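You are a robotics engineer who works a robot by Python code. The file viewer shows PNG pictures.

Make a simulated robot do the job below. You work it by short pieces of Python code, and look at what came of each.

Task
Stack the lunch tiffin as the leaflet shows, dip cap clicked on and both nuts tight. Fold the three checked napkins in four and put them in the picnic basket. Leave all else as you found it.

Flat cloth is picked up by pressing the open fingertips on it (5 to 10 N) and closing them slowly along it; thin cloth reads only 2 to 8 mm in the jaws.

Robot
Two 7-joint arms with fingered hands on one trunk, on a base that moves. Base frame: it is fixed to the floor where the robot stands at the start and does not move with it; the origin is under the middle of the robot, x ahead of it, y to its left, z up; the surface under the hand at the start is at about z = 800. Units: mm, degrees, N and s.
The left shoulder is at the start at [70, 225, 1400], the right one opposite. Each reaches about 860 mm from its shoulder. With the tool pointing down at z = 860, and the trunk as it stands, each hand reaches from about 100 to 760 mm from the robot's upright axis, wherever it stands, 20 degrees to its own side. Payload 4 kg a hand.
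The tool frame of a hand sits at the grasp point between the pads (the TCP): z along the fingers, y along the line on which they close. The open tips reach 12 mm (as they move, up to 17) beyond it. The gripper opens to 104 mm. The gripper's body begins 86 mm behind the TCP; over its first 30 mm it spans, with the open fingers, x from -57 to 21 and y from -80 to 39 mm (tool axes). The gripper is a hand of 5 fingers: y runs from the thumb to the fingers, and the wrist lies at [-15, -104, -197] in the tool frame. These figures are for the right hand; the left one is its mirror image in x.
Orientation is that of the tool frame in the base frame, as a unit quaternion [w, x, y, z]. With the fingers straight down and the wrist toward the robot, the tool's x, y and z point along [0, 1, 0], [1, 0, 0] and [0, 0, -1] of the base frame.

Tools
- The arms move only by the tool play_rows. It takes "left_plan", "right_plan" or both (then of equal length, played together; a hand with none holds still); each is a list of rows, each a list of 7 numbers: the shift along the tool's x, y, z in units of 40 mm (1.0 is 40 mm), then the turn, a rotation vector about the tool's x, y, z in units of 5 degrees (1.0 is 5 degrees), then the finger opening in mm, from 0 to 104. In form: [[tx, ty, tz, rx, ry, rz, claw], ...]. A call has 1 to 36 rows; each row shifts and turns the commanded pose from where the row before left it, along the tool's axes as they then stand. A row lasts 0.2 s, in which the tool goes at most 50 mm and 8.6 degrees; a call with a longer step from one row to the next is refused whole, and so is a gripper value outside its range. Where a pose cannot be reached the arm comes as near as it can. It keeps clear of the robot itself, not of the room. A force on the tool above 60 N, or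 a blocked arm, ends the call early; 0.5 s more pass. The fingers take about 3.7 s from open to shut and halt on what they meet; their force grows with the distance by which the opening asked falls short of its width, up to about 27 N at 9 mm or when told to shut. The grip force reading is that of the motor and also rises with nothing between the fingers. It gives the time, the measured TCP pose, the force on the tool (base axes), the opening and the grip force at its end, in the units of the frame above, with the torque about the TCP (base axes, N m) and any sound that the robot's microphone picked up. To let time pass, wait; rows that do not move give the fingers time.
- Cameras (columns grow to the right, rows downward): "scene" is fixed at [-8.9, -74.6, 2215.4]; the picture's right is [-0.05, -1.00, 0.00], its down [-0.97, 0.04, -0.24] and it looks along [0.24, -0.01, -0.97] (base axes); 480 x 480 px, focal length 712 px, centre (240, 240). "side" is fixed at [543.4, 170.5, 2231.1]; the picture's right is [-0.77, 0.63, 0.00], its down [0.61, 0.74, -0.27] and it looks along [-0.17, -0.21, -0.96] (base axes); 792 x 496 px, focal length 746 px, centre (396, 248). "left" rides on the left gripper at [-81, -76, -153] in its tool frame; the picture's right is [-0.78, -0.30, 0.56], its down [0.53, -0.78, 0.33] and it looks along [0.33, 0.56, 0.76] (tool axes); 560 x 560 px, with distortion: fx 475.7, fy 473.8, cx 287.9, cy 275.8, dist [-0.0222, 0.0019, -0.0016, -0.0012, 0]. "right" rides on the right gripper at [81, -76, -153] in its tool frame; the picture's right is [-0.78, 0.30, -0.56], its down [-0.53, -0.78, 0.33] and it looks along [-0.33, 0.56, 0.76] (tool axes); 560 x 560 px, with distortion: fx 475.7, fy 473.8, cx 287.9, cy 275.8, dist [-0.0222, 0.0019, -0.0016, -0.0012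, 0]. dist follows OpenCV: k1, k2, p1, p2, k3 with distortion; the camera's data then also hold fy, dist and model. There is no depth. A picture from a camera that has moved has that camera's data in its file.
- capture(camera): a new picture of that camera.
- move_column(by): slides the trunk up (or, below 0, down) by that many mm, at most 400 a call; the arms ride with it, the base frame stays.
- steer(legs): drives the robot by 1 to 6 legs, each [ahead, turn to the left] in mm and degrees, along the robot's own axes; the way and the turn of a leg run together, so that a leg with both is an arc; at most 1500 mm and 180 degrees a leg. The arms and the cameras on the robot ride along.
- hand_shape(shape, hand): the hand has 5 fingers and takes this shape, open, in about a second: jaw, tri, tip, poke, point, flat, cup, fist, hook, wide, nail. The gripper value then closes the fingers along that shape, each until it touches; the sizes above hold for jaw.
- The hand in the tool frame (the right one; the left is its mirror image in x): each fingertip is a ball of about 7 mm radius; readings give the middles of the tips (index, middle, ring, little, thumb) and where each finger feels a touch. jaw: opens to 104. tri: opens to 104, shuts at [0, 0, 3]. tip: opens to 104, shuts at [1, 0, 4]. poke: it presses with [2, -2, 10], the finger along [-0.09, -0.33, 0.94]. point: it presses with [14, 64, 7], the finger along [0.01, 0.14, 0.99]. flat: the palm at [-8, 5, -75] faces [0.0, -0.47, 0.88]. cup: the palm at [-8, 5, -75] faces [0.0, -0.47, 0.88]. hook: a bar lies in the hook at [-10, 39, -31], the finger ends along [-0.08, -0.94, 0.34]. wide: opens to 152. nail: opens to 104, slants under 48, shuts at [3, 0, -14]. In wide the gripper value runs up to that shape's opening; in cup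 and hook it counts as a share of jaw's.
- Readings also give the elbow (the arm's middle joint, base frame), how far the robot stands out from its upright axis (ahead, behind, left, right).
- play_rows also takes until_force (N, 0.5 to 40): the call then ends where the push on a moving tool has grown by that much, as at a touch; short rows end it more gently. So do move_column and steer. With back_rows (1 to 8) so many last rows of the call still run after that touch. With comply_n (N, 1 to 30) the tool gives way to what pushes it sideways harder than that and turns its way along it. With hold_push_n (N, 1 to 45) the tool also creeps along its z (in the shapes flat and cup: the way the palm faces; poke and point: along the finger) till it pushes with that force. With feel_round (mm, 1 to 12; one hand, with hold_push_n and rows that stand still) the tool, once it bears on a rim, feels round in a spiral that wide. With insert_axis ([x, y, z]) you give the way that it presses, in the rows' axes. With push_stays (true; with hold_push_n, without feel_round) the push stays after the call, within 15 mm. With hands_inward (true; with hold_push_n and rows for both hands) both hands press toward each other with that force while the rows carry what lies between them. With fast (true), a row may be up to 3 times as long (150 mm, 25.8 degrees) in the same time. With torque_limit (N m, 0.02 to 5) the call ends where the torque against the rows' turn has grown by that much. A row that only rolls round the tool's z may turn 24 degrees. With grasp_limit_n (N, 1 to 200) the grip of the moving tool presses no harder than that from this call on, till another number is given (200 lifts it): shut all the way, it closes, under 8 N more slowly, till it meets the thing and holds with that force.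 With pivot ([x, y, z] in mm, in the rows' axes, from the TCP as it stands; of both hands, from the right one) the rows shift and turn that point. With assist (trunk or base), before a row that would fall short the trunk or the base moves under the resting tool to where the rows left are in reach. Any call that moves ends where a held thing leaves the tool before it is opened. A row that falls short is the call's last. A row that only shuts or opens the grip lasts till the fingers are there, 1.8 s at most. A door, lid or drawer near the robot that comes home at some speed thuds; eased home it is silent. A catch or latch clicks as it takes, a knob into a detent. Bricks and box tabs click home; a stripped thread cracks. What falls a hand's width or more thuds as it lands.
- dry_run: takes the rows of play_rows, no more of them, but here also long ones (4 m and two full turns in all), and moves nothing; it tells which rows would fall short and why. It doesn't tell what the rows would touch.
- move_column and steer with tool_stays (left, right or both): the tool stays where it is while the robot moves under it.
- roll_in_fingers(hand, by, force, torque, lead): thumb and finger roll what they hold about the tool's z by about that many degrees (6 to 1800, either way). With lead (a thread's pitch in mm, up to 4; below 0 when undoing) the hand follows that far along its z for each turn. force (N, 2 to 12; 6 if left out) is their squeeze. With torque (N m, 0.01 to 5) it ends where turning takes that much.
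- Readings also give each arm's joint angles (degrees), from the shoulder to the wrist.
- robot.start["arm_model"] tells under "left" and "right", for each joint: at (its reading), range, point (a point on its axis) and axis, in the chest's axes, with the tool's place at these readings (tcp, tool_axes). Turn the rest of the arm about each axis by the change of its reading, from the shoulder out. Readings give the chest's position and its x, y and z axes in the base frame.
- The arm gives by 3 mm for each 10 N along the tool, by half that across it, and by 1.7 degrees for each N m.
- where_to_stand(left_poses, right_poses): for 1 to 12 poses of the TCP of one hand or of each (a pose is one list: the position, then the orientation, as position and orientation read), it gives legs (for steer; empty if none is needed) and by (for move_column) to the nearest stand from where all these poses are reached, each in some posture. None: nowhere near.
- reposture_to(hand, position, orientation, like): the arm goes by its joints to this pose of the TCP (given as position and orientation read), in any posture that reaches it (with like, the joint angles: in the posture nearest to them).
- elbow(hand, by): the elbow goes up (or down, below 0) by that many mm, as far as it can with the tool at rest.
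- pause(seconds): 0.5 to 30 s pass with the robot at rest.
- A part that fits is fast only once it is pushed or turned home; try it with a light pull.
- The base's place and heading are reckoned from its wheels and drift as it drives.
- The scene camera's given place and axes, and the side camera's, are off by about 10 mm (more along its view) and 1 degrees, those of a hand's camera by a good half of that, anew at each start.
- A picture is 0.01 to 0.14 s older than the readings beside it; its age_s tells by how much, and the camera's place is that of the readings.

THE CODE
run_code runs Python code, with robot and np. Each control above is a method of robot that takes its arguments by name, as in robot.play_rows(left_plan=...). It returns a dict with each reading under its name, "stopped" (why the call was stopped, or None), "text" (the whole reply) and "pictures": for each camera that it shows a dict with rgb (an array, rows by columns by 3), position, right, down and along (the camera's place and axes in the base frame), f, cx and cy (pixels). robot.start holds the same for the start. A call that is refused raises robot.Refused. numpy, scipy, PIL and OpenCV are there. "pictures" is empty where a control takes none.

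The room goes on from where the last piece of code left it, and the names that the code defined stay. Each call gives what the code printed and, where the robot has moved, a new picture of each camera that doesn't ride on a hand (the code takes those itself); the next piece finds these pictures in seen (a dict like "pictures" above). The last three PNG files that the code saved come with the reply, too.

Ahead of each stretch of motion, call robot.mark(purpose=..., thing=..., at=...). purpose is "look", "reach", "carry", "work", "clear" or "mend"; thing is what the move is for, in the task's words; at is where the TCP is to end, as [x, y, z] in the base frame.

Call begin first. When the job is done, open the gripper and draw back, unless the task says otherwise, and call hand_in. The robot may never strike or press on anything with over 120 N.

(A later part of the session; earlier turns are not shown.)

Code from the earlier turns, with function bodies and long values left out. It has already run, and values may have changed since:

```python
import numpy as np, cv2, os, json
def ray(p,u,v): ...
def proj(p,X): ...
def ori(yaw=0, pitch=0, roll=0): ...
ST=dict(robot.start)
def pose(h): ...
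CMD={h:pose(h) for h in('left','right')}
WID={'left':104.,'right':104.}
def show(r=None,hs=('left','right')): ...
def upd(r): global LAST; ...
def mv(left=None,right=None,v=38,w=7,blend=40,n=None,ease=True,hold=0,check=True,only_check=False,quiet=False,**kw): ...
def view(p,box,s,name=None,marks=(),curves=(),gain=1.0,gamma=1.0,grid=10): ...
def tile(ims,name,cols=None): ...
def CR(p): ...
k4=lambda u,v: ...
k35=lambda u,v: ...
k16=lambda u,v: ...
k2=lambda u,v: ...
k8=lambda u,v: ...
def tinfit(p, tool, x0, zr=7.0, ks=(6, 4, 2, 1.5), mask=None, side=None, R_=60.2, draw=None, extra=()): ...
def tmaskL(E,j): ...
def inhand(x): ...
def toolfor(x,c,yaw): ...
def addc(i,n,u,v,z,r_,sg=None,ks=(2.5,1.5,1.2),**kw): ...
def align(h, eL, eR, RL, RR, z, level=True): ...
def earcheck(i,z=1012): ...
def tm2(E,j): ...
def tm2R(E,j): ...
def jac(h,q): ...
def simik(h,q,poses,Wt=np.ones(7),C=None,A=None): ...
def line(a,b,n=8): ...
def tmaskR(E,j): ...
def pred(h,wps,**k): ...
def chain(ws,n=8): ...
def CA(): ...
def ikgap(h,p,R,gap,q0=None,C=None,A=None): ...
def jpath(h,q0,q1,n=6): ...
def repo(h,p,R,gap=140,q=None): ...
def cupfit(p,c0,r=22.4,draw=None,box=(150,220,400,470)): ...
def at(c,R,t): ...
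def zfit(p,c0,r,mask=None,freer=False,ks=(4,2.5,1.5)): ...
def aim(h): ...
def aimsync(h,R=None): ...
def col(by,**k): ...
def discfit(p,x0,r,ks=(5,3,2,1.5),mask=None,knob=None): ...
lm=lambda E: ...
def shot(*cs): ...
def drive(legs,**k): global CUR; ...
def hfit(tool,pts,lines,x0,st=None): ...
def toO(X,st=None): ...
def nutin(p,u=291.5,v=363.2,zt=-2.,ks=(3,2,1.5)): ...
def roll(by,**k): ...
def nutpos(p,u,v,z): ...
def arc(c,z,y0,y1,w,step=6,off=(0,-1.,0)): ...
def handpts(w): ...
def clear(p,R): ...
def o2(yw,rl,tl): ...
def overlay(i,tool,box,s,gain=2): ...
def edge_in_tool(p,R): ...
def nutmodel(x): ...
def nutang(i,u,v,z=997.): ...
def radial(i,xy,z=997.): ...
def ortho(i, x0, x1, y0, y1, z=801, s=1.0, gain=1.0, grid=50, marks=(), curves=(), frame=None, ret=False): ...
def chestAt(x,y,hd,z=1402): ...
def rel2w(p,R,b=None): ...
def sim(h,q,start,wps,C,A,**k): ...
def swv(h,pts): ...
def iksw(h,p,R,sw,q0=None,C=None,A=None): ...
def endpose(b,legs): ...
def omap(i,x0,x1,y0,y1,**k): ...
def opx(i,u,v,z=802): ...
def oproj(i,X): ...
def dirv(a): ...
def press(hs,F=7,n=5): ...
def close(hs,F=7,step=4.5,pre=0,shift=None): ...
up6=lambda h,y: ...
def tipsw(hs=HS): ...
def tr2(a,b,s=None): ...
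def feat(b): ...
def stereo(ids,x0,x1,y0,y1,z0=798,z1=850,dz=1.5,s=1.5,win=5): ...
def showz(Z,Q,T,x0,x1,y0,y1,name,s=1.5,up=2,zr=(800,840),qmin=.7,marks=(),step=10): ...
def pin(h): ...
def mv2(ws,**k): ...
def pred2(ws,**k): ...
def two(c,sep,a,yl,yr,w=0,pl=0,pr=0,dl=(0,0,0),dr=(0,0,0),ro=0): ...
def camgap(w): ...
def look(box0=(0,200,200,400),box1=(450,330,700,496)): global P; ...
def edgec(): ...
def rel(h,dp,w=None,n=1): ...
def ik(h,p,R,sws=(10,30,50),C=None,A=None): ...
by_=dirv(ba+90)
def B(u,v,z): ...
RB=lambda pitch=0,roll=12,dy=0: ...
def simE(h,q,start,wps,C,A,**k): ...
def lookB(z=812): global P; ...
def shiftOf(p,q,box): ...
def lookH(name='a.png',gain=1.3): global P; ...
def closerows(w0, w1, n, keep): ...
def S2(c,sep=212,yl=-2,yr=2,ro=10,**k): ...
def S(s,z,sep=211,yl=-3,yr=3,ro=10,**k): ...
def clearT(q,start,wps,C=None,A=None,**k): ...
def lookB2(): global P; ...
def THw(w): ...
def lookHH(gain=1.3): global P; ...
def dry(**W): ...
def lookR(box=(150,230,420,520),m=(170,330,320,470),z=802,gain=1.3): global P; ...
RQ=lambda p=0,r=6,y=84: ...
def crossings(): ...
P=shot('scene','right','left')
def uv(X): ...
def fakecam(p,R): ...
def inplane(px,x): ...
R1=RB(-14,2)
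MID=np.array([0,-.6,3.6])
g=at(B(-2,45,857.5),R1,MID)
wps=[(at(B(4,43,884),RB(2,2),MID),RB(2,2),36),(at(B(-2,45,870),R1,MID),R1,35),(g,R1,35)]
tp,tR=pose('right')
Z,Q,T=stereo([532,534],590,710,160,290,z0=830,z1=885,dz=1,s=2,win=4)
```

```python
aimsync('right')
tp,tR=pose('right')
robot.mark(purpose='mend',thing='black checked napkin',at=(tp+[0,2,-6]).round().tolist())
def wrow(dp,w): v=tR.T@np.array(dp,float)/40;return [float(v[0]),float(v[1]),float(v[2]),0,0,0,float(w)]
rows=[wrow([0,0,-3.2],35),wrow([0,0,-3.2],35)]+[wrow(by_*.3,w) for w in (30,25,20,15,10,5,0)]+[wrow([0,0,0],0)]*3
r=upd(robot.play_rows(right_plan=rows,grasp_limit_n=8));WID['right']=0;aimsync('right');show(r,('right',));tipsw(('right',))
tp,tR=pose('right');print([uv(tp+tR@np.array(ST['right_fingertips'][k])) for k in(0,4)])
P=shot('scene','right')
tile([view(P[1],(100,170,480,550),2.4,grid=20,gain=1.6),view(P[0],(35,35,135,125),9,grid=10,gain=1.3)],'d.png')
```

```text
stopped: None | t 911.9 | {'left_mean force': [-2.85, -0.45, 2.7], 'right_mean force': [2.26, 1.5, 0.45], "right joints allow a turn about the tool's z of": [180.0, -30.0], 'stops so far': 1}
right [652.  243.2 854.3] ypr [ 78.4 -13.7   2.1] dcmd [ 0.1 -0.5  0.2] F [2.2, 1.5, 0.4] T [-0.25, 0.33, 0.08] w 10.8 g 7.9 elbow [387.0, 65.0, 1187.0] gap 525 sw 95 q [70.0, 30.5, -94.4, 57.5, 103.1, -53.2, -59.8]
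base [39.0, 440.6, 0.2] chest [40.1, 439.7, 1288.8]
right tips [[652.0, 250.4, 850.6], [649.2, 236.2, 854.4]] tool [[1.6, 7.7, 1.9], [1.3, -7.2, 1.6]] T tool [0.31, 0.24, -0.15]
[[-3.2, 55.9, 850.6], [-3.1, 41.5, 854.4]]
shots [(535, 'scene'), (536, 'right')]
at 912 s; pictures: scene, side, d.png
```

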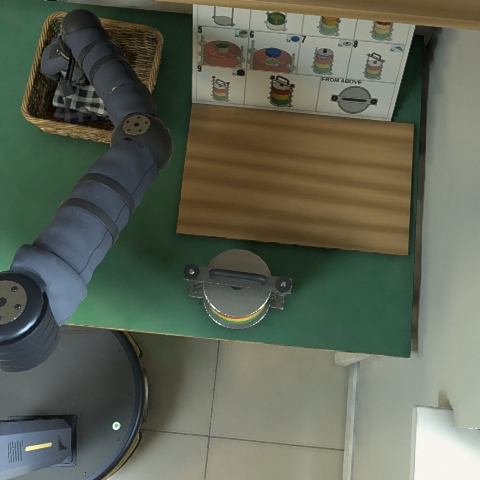

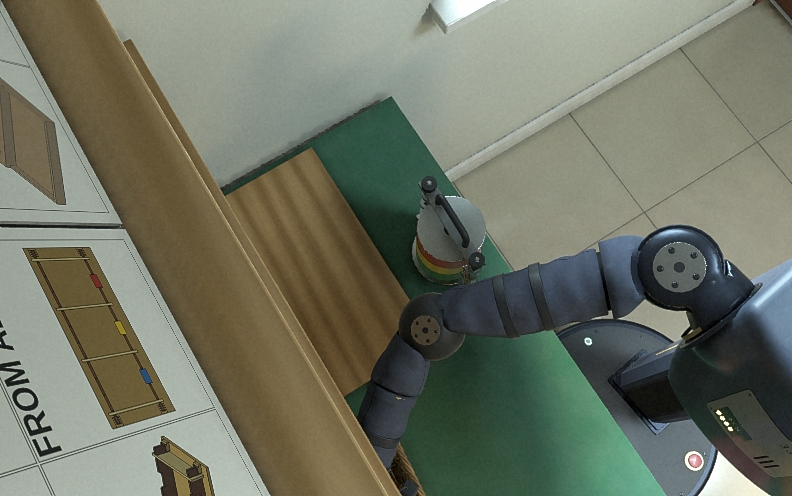

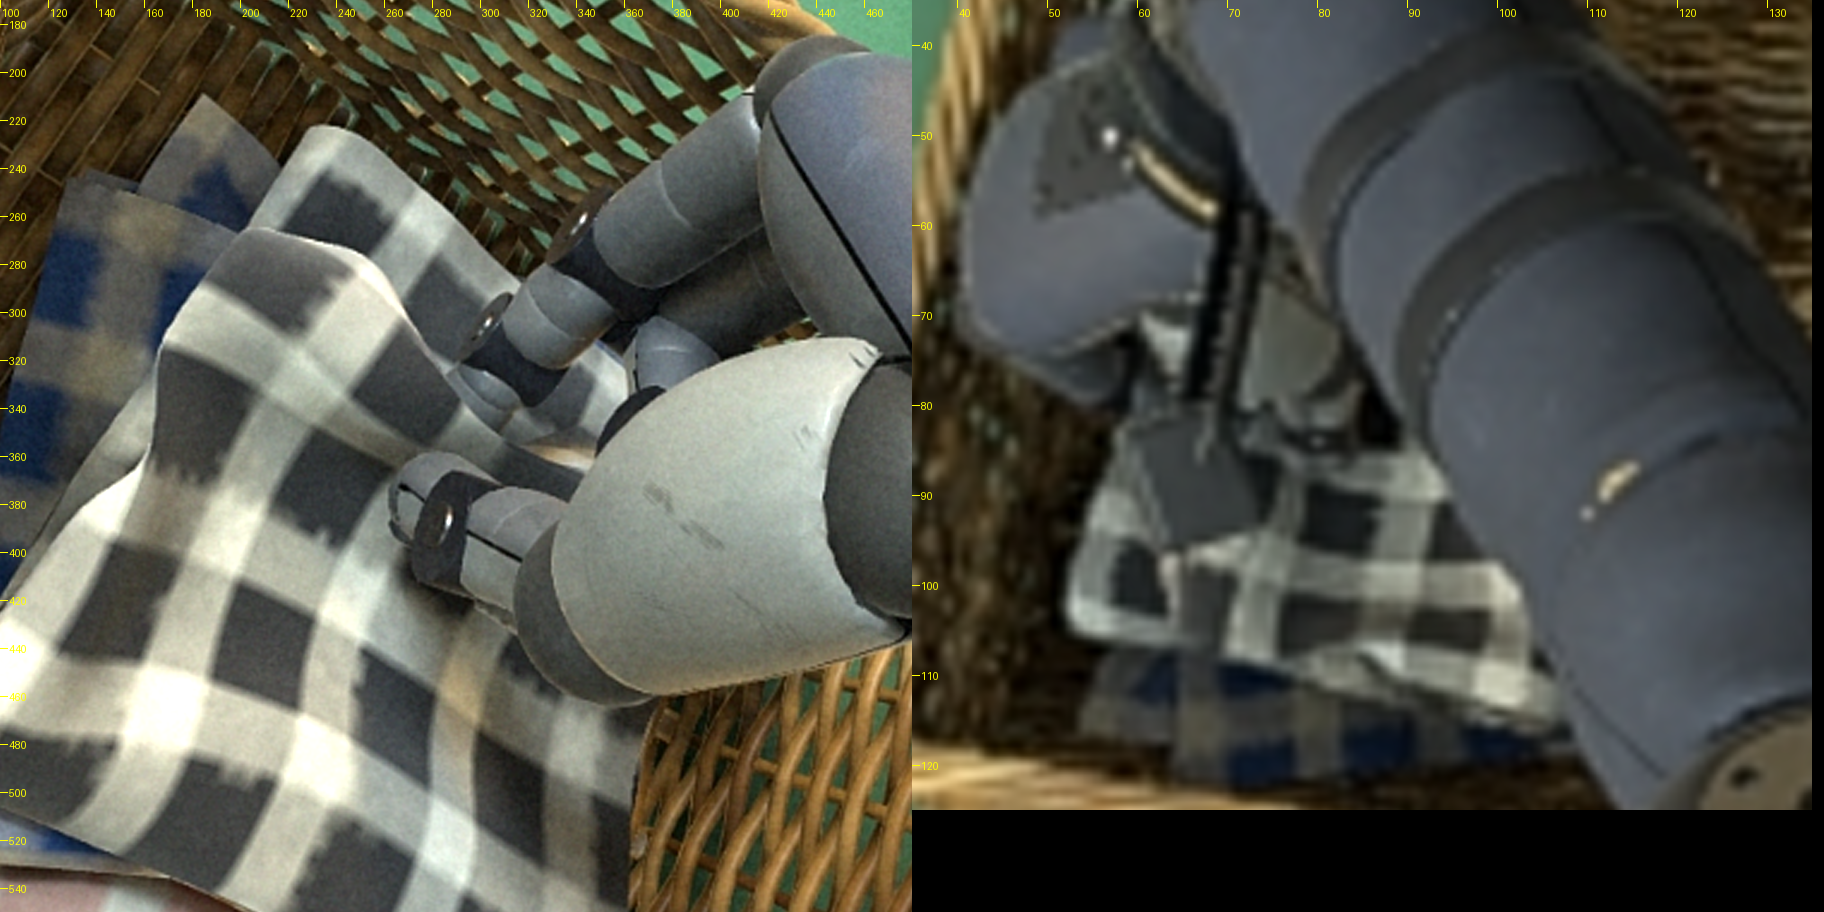

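```python
aimsync('right')
wps=[(B(-3,47,866),RB(-6,2),0),(B(-3,49,874),RB(8,1),0),(B(-3,54,872),RB(20,0),0)]
robot.mark(purpose='mend',thing='black checked napkin',at=wps[-1][0].round().tolist())
r=mv(right=wps,v=7,w=6,blend=5,hold=2,grasp_limit_n=10)
lookB(850)
tile([view(P[1],(0,150,400,550),2.3,grid=20,gain=1.6),view(P[0],(35,35,135,125),9,grid=10,gain=1.3)],'d.png')
```

```text
stopped: None | t 914.0 | {'left_mean force': [-2.95, -0.45, 2.4], 'right_mean force': [0.75, 0.92, -1.32], "right joints allow a turn about the tool's z of": [40.0, -20.0], 'stops so far': 1}
right [651.9 248.3 871.8] ypr [78.6 19.9 -0.1] dcmd [ 0.1 -0.2 -0.2] F [0.5, 1.2, -1.3] T [-0.06, 0.05, 0.01] w 8.6 g 9.7 elbow [347.0, 43.0, 1134.0] gap 498 sw 81 q [55.6, 34.8, -71.2, 47.4, 132.9, -60.4, -95.6]
base [39.0, 440.6, 0.2] chest [40.0, 439.7, 1288.4]
shots [(537, 'scene'), (538, 'right')]
at 914 s; pictures: scene, side, a.png, b.png, d.png
```

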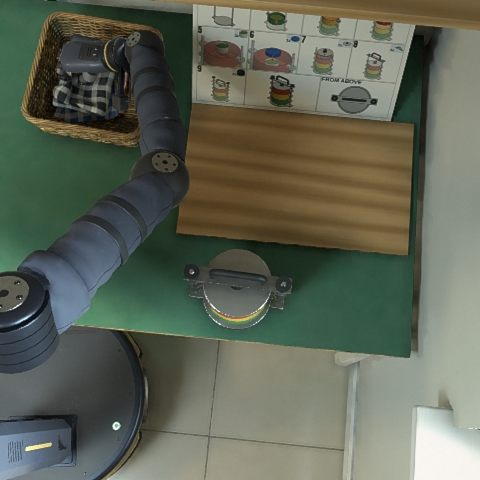

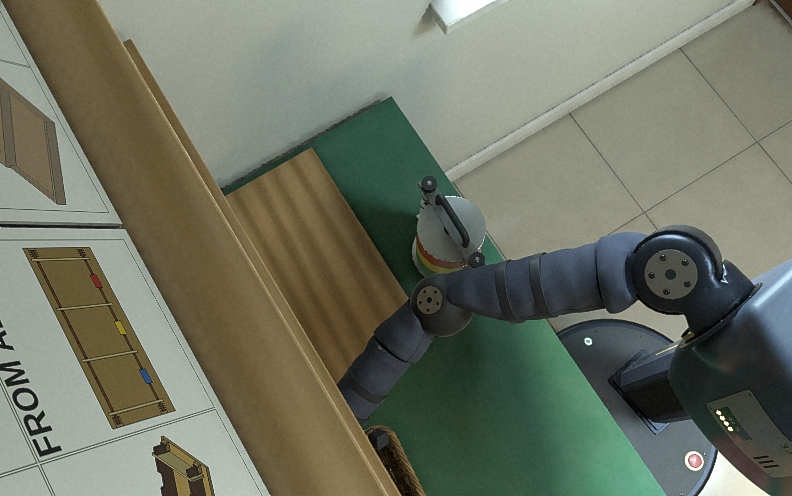

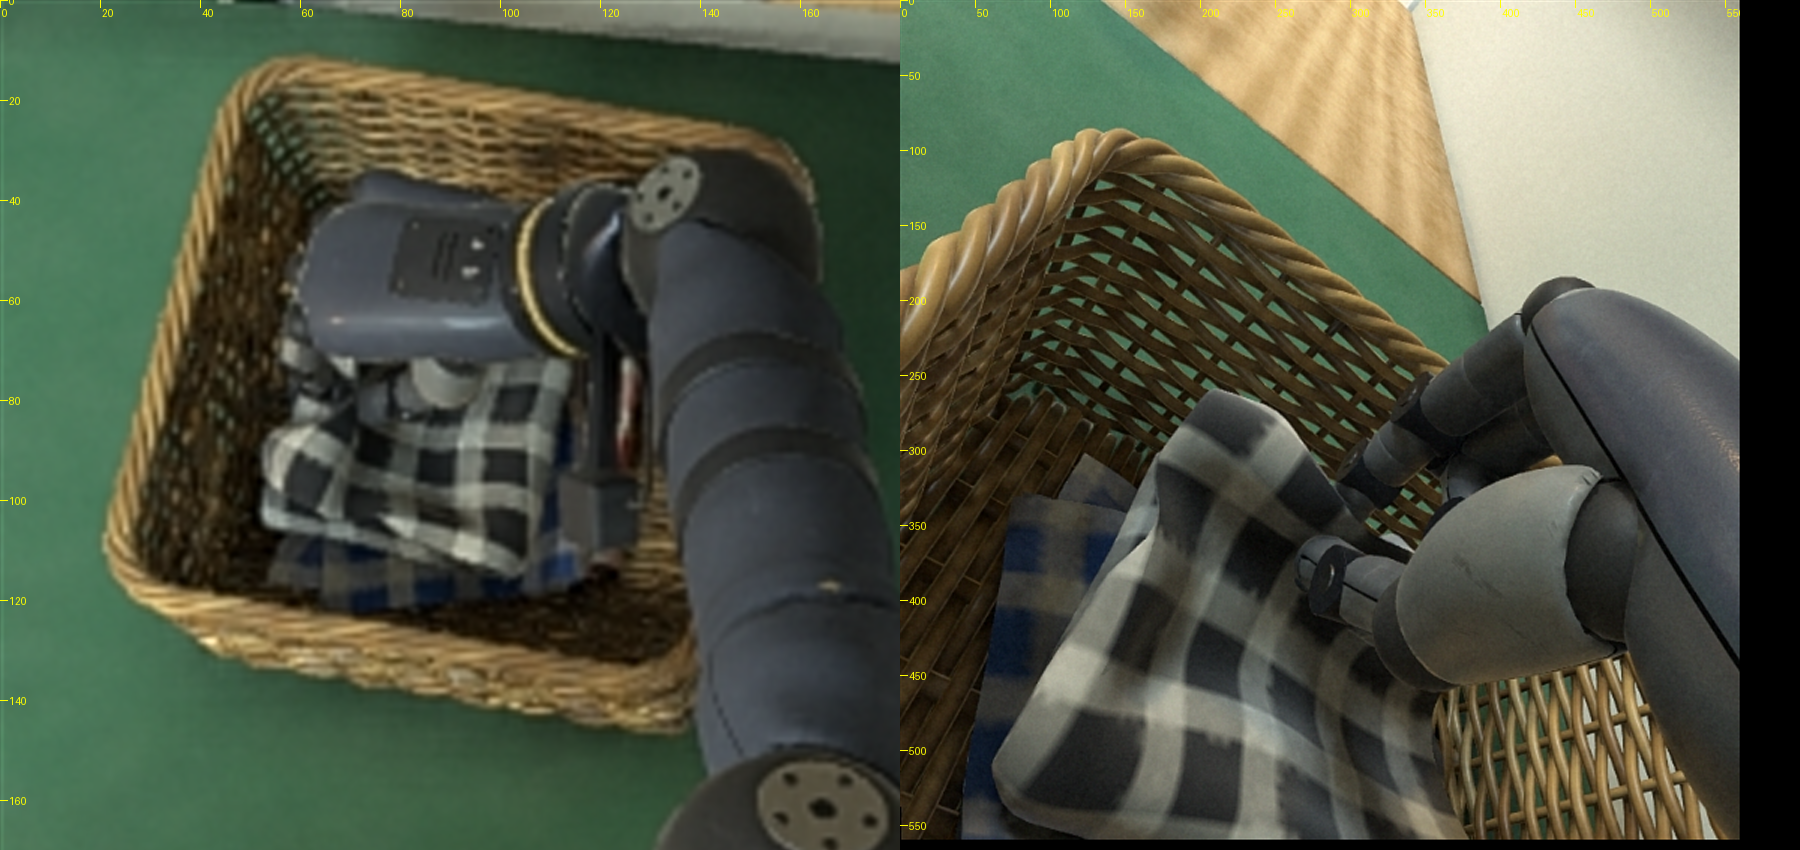

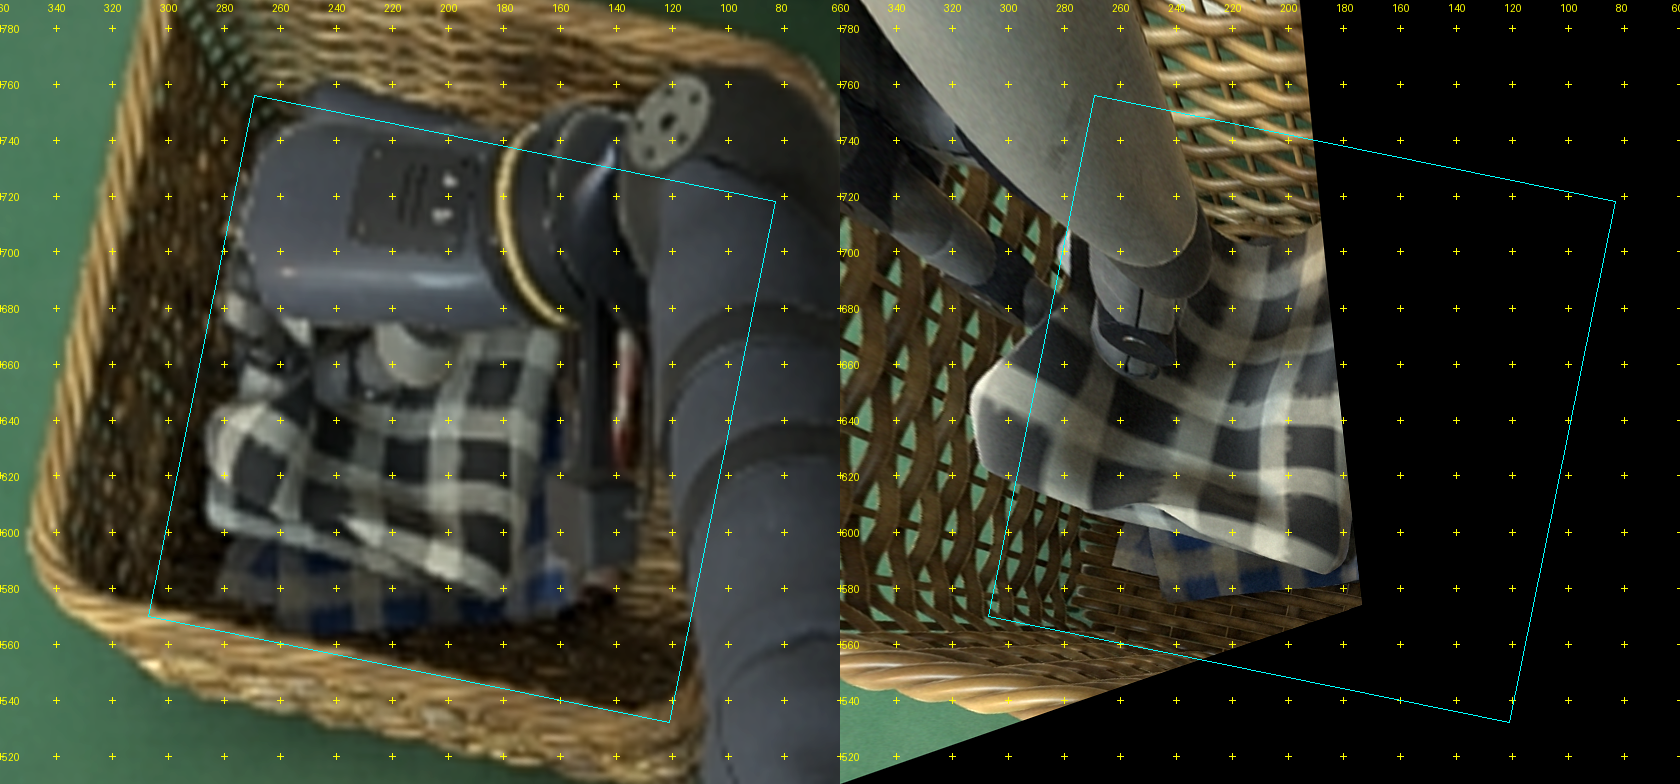

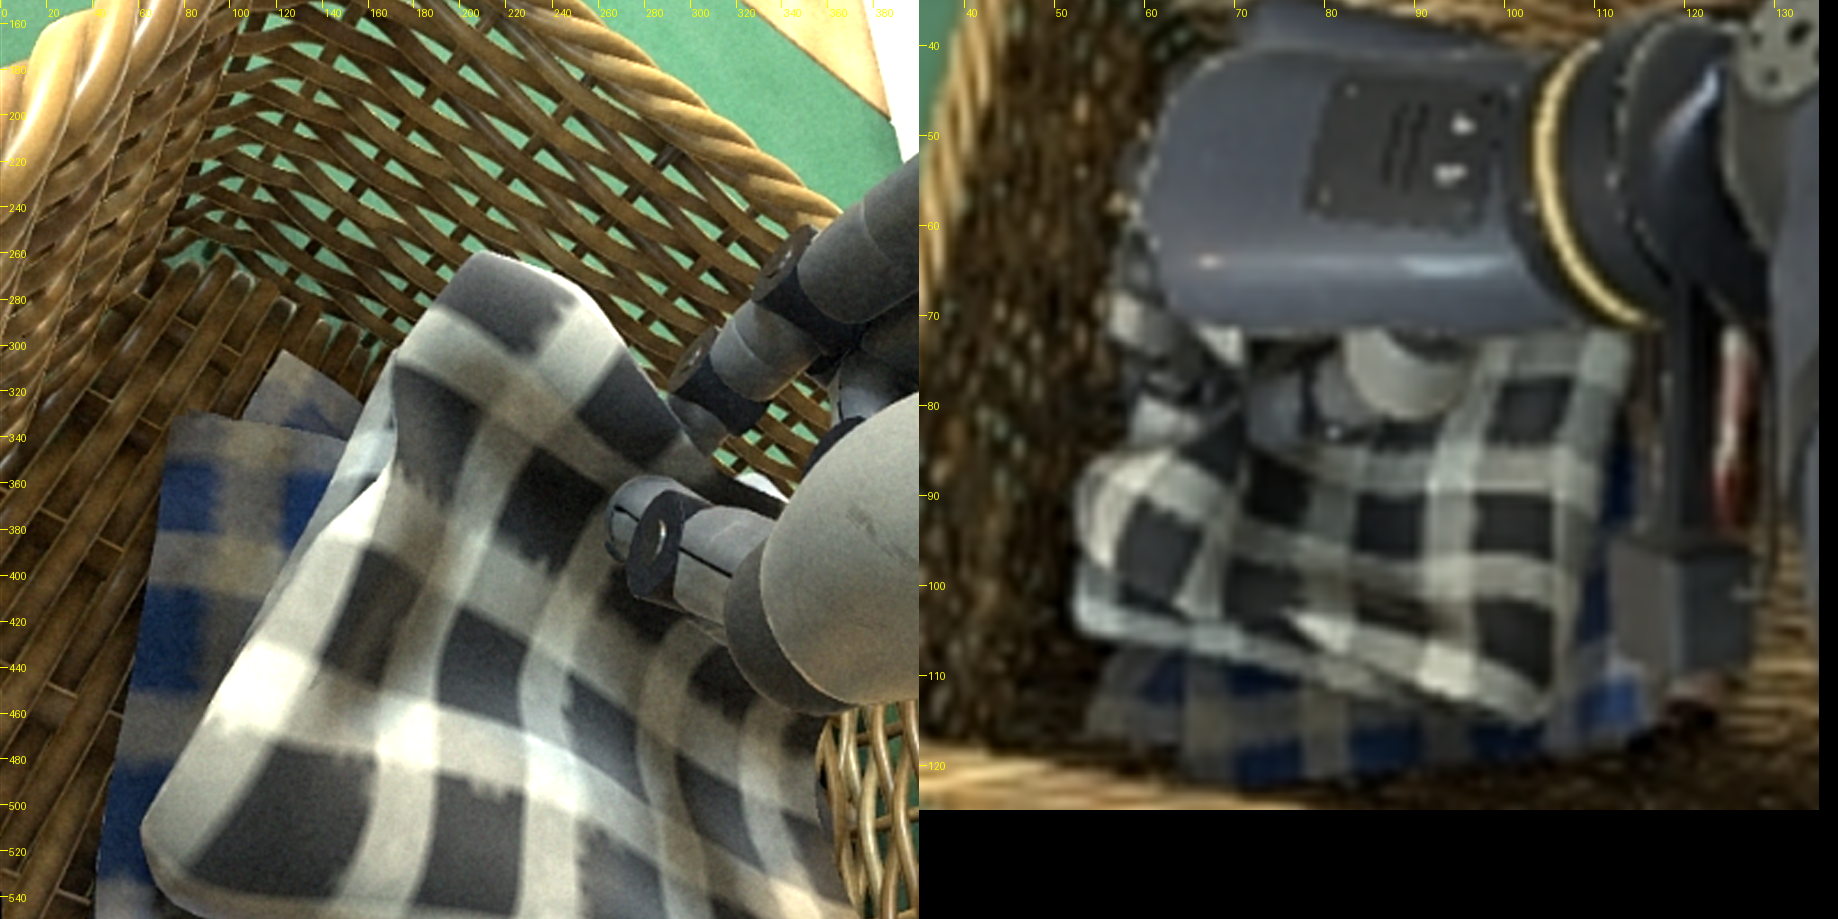

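```python
aimsync('right')
robot.mark(purpose='clear',thing='black checked napkin',at=B(-3,62,876).round().tolist())
rows=[];w0=8.
for w in [14,20,26,30,30]:
    rows.append([0,(w-w0)/2/40*.8,0,0,0,0,float(w)]);w0=w
r=upd(robot.play_rows(right_plan=rows,grasp_limit_n=200));WID['right']=30;aimsync('right');show(r,('right',));tipsw(('right',))
lookB(845)
tile([view(P[1],(0,150,400,550),2.3,grid=20,gain=1.6),view(P[0],(35,35,135,125),9,grid=10,gain=1.3)],'d.png')
```

```text
stopped: None | t 915.5 | {"right joints allow a turn about the tool's z of": [40.0, -30.0], 'stops so far': 1}
right [653.3 256.2 874.5] ypr [78.6 19.8 -0.1] dcmd [ 0.2  0.  -0.1] F [0.1, 0.0, -1.4] T [0.09, -0.09, -0.15] w 31.0 g 0.1 elbow [349.0, 45.0, 1135.0] gap 500 sw 80 q [55.8, 34.4, -71.3, 48.3, 132.3, -59.6, -94.5]
base [39.0, 440.6, 0.2] chest [40.1, 439.6, 1288.4]
right tips [[657.4, 278.1, 877.6], [649.5, 236.4, 863.2]] tool [[0.3, 22.0, 4.6], [-0.2, -22.8, 3.8]] T tool [-0.11, -0.12, 0.12]
shots [(539, 'scene'), (540, 'right')]
at 915 s; pictures: scene, side, a.png, b.png, d.png
```

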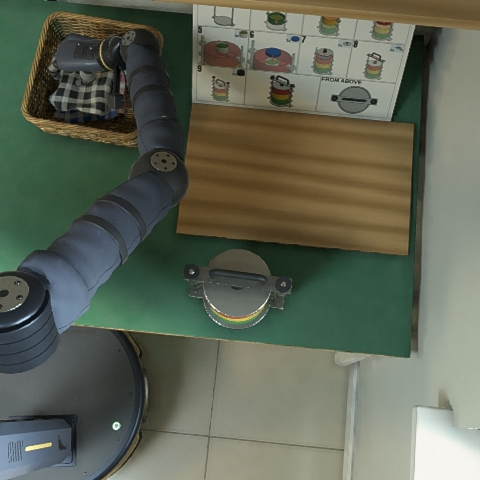

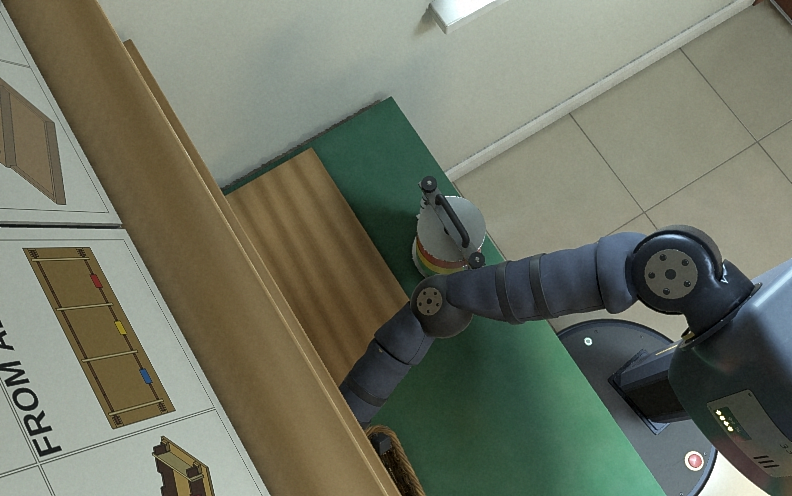

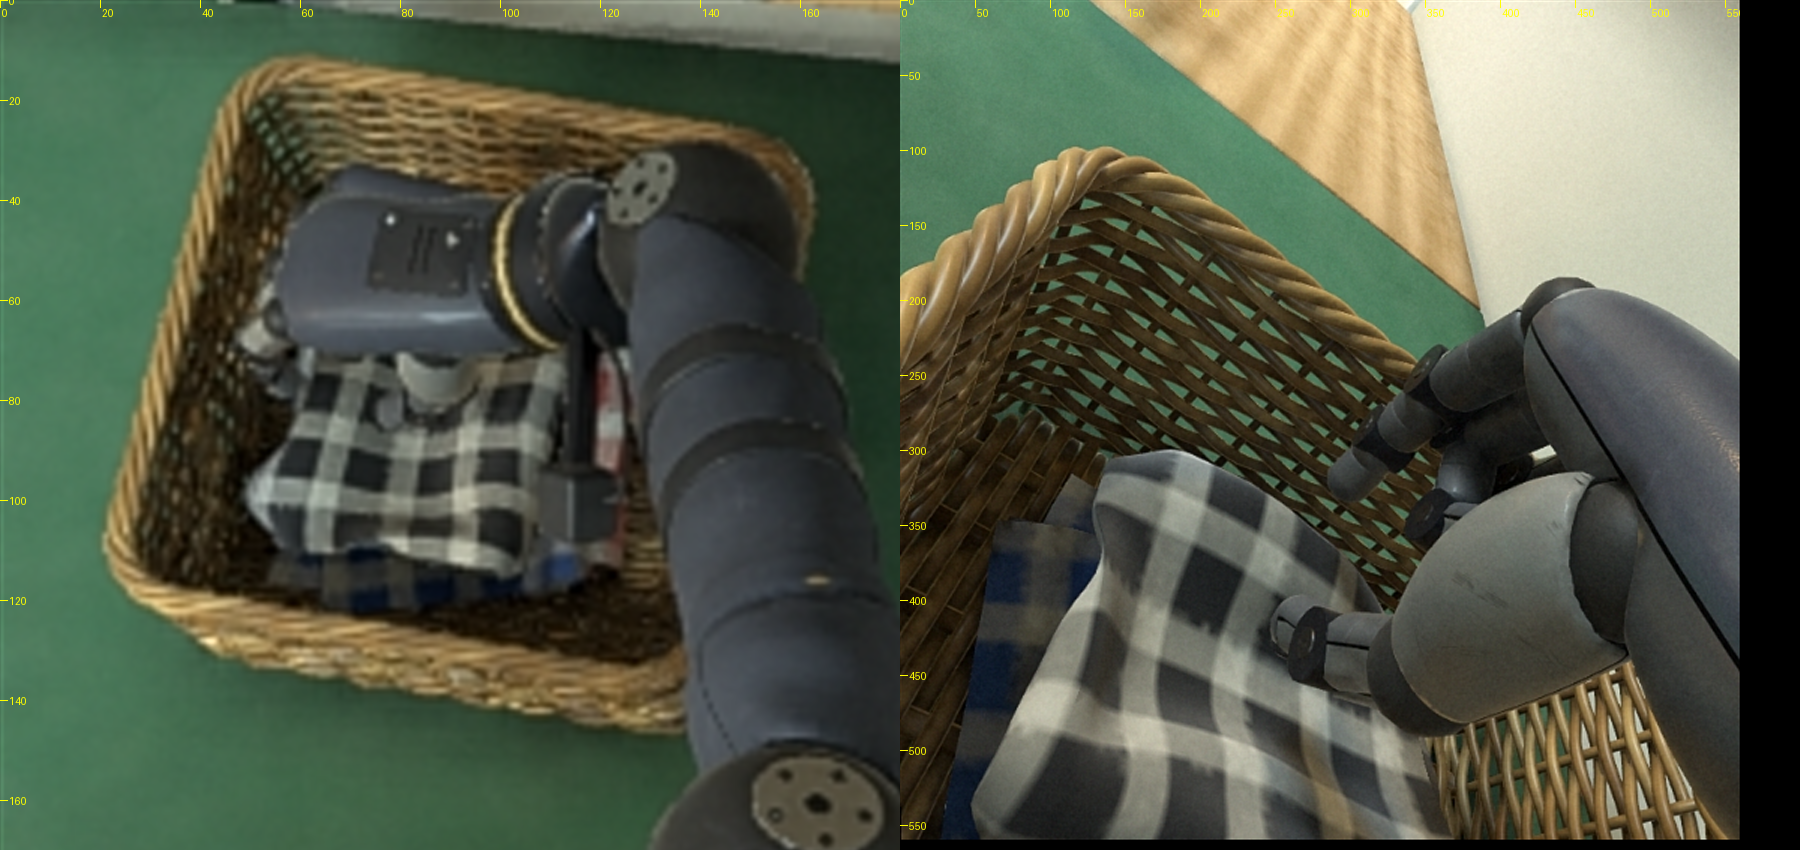

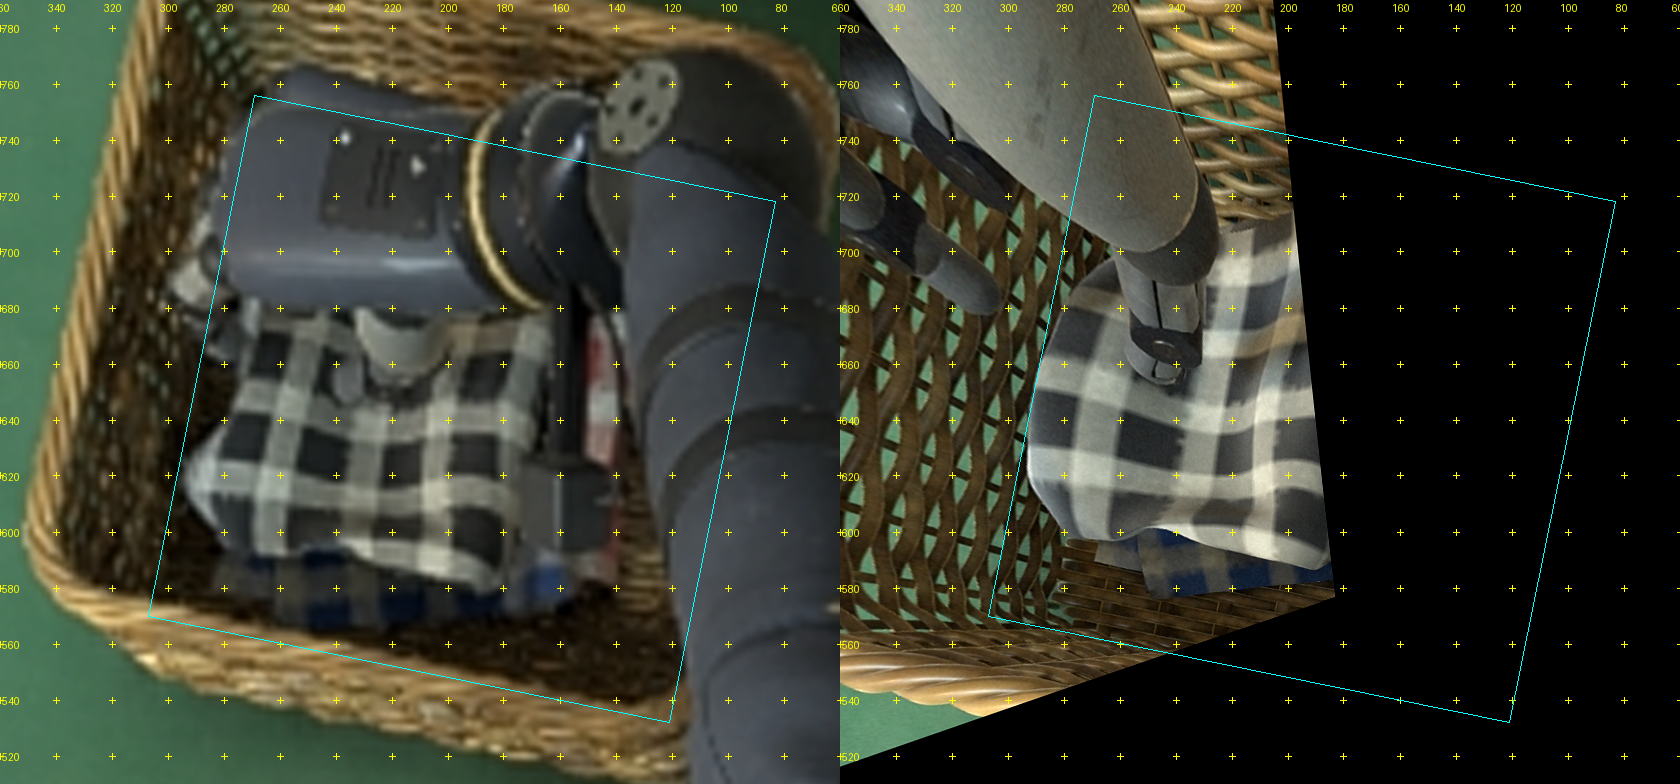

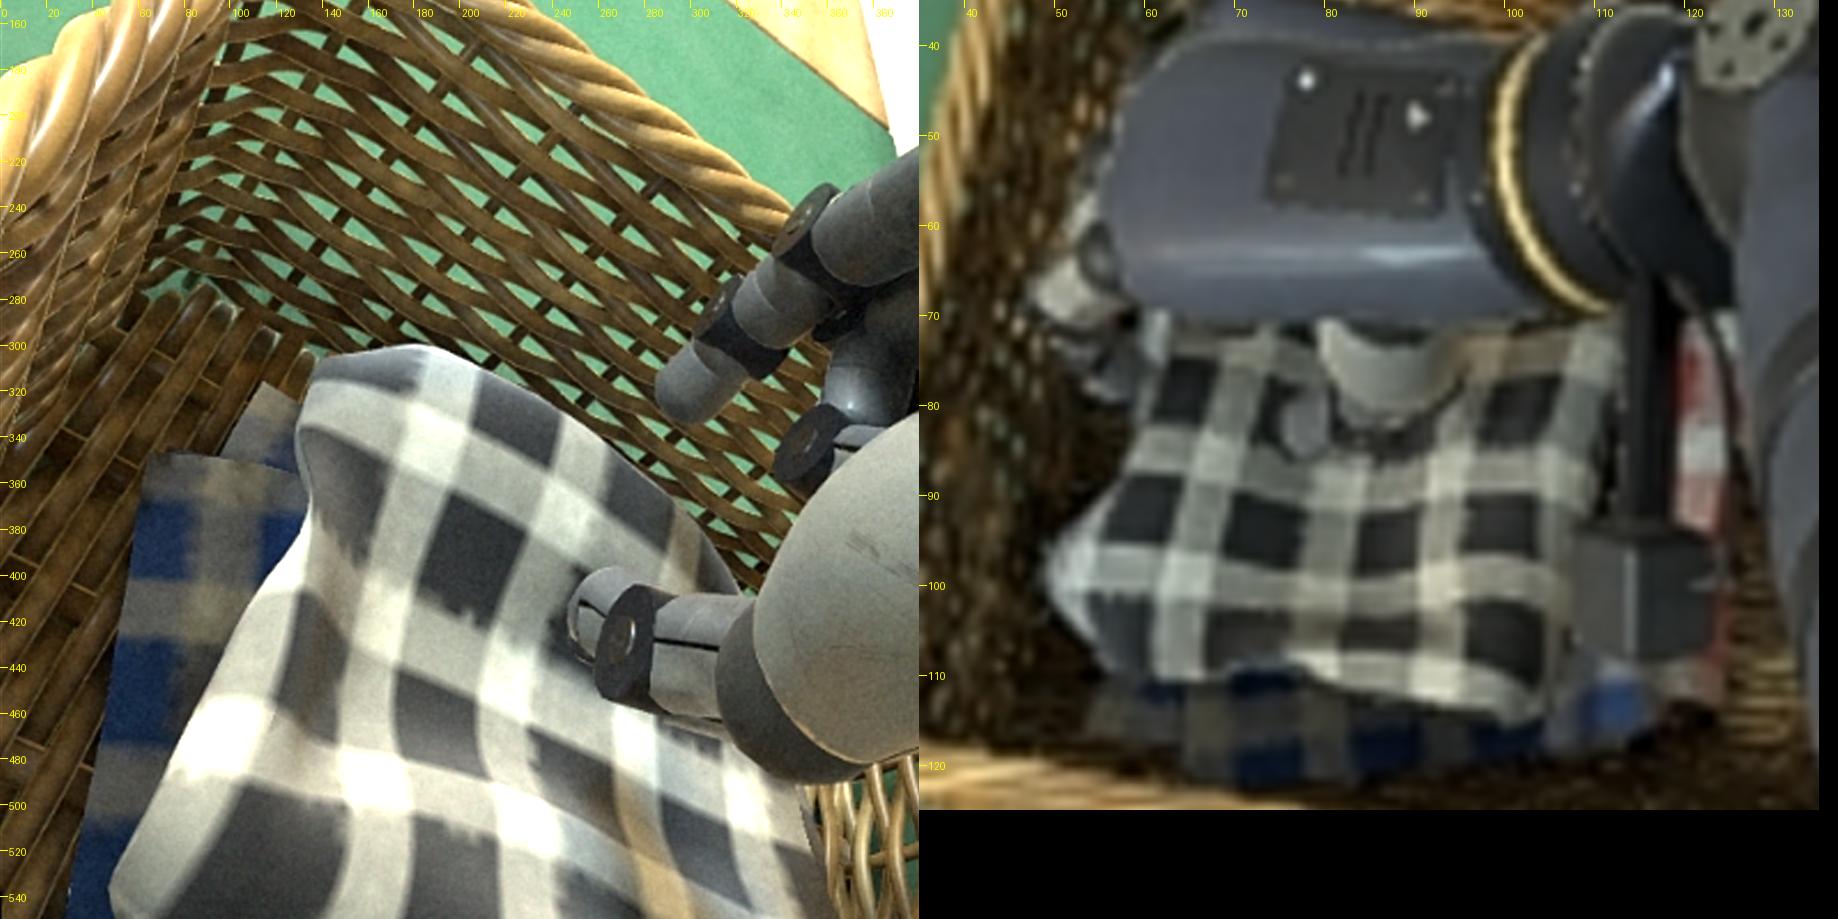

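```python
c0=P[1]
pts=np.array([B(-50,85,835),B(5,82,840),B(62,82,835),B(-50,-35,850),B(62,-35,850)])
for p,y,pt in [((520,300,975),-10,-10),((520,290,975),-20,-10),((540,300,970),-25,-12),((510,300,965),-15,-14),((500,290,965),-15,-5),((490,280,965),-10,-5)]:
    c=fakecam(np.array(p,float),ori(y,pt,0));print(p,y,pt,'cam',uv(c['position']),np.round(proj(c,pts)).astype(int).tolist())
```

```text
(520, 300, 975) -10 -10 cam [-194.0, 158.0, 1138.9] [[237, 253], [276, 197], [302, 148], [369, 337], [412, 227]]
(520, 290, 975) -20 -10 cam [-177.4, 156.0, 1138.9] [[204, 239], [236, 174], [255, 118], [351, 302], [380, 183]]
(540, 300, 970) -25 -12 cam [-146.4, 171.3, 1135.6] [[212, 258], [239, 187], [255, 123], [364, 309], [387, 181]]
(510, 300, 965) -15 -14 cam [-185.1, 159.5, 1132.0] [[246, 218], [283, 157], [308, 102], [385, 296], [426, 179]]
(500, 290, 965) -15 -5 cam [-218.5, 149.3, 1124.0] [[214, 230], [247, 172], [268, 124], [355, 304], [384, 195]]
(490, 280, 965) -10 -5 cam [-233.5, 132.1, 1124.0] [[218, 217], [255, 165], [280, 122], [353, 303], [390, 200]]
at 915 s; pictures: none, as the robot has not moved
```

```python
aimsync('right')
E_=np.array([495,292,985.]);RE=ori(-14,-3,0)
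wps=[(B(-8,55,955),RB(10,0,-8),40),(np.array([570,270,995.]),ori(30,2,0),55),(E_,RE,70)]
q=np.array(ST['right_joint angles']);C,A=CA()
simE('right',q,CMD['right'],wps,C,A,v=30,w=8,blend=30);clearT(q,CMD['right'],wps,v=30,w=8,blend=30)
mv(right=wps,v=30,w=8,blend=30,only_check=True)
print(np.round(proj(fakecam(E_,RE),pts)).astype(int).tolist())
```

```text
right margin [86. 60. 44. 16. 34. 26. 71.] elbows [[345.0, 31.0, 1145.0], [327.0, -24.0, 1213.0], [312.0, -46.0, 1262.0], [315.0, -42.0, 1254.0], [341.0, -17.0, 1237.0]] [ 351.   -4. 1229.]
tiffin clearance 114
15 rows every row is in reach
right fingertips at the last pose, as now bent (base frame): [[516.0, 287.0, 980.0], [491.0, 284.0, 1033.0], [485.0, 269.0, 1040.0], [482.0, 259.0, 1047.0], [472.0, 298.0, 983.0]]
[[205, 242], [236, 188], [256, 144], [338, 313], [366, 211]]
at 915 s; pictures: scene, side
```

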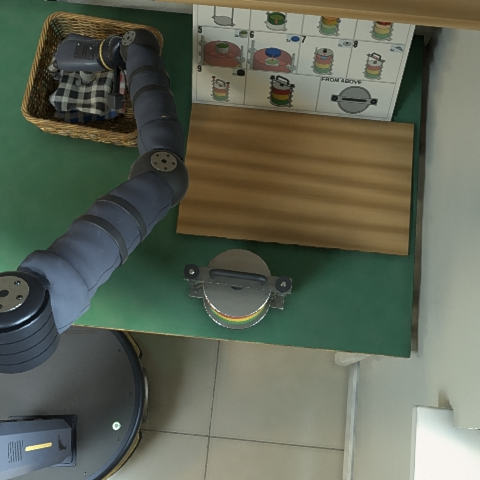

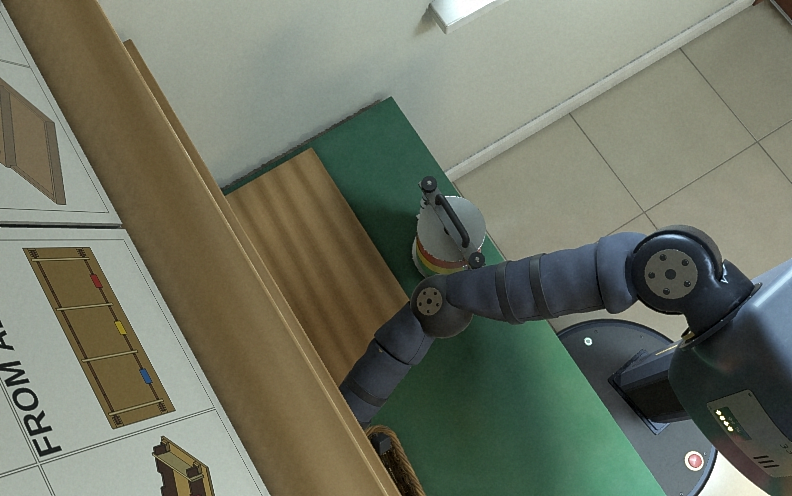

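```python
aimsync('right')
robot.mark(purpose='clear',thing='black checked napkin',at=E_.round().tolist())
r=mv(right=wps,v=30,w=8,blend=30,hold=1)
P=shot('scene','right')
tile([view(P[0],(0,0,180,170),5,grid=20,gain=1.2),view(P[1],(0,0,560,560),1.5,grid=50)],'a.png')
tile([view(P[1],(150,100,420,370),3.4,grid=20,gain=1.6),view(P[0],(40,40,135,130),10,grid=10,gain=1.3)],'d.png')
```

```text
stopped: None | t 918.9 | {"right joints allow a turn about the tool's z of": [80.0, -250.0], 'stops so far': 1}
right [495.2 291.8 984.7] ypr [-14.1  -2.7   0.1] dcmd [ 0.2 -0.2 -0.3] F [0.1, 0.8, -1.5] T [-0.22, -0.09, -0.15] w 70.1 g 0.1 elbow [349.0, -4.0, 1220.0] gap 452 sw 88 q [74.2, 45.1, -94.0, 127.8, 37.9, -90.6, 99.5]
base [39.0, 440.6, 0.2] chest [40.1, 439.8, 1288.5]
shots [(541, 'scene'), (542, 'right')]
at 919 s; pictures: scene, side, a.png, d.png
```

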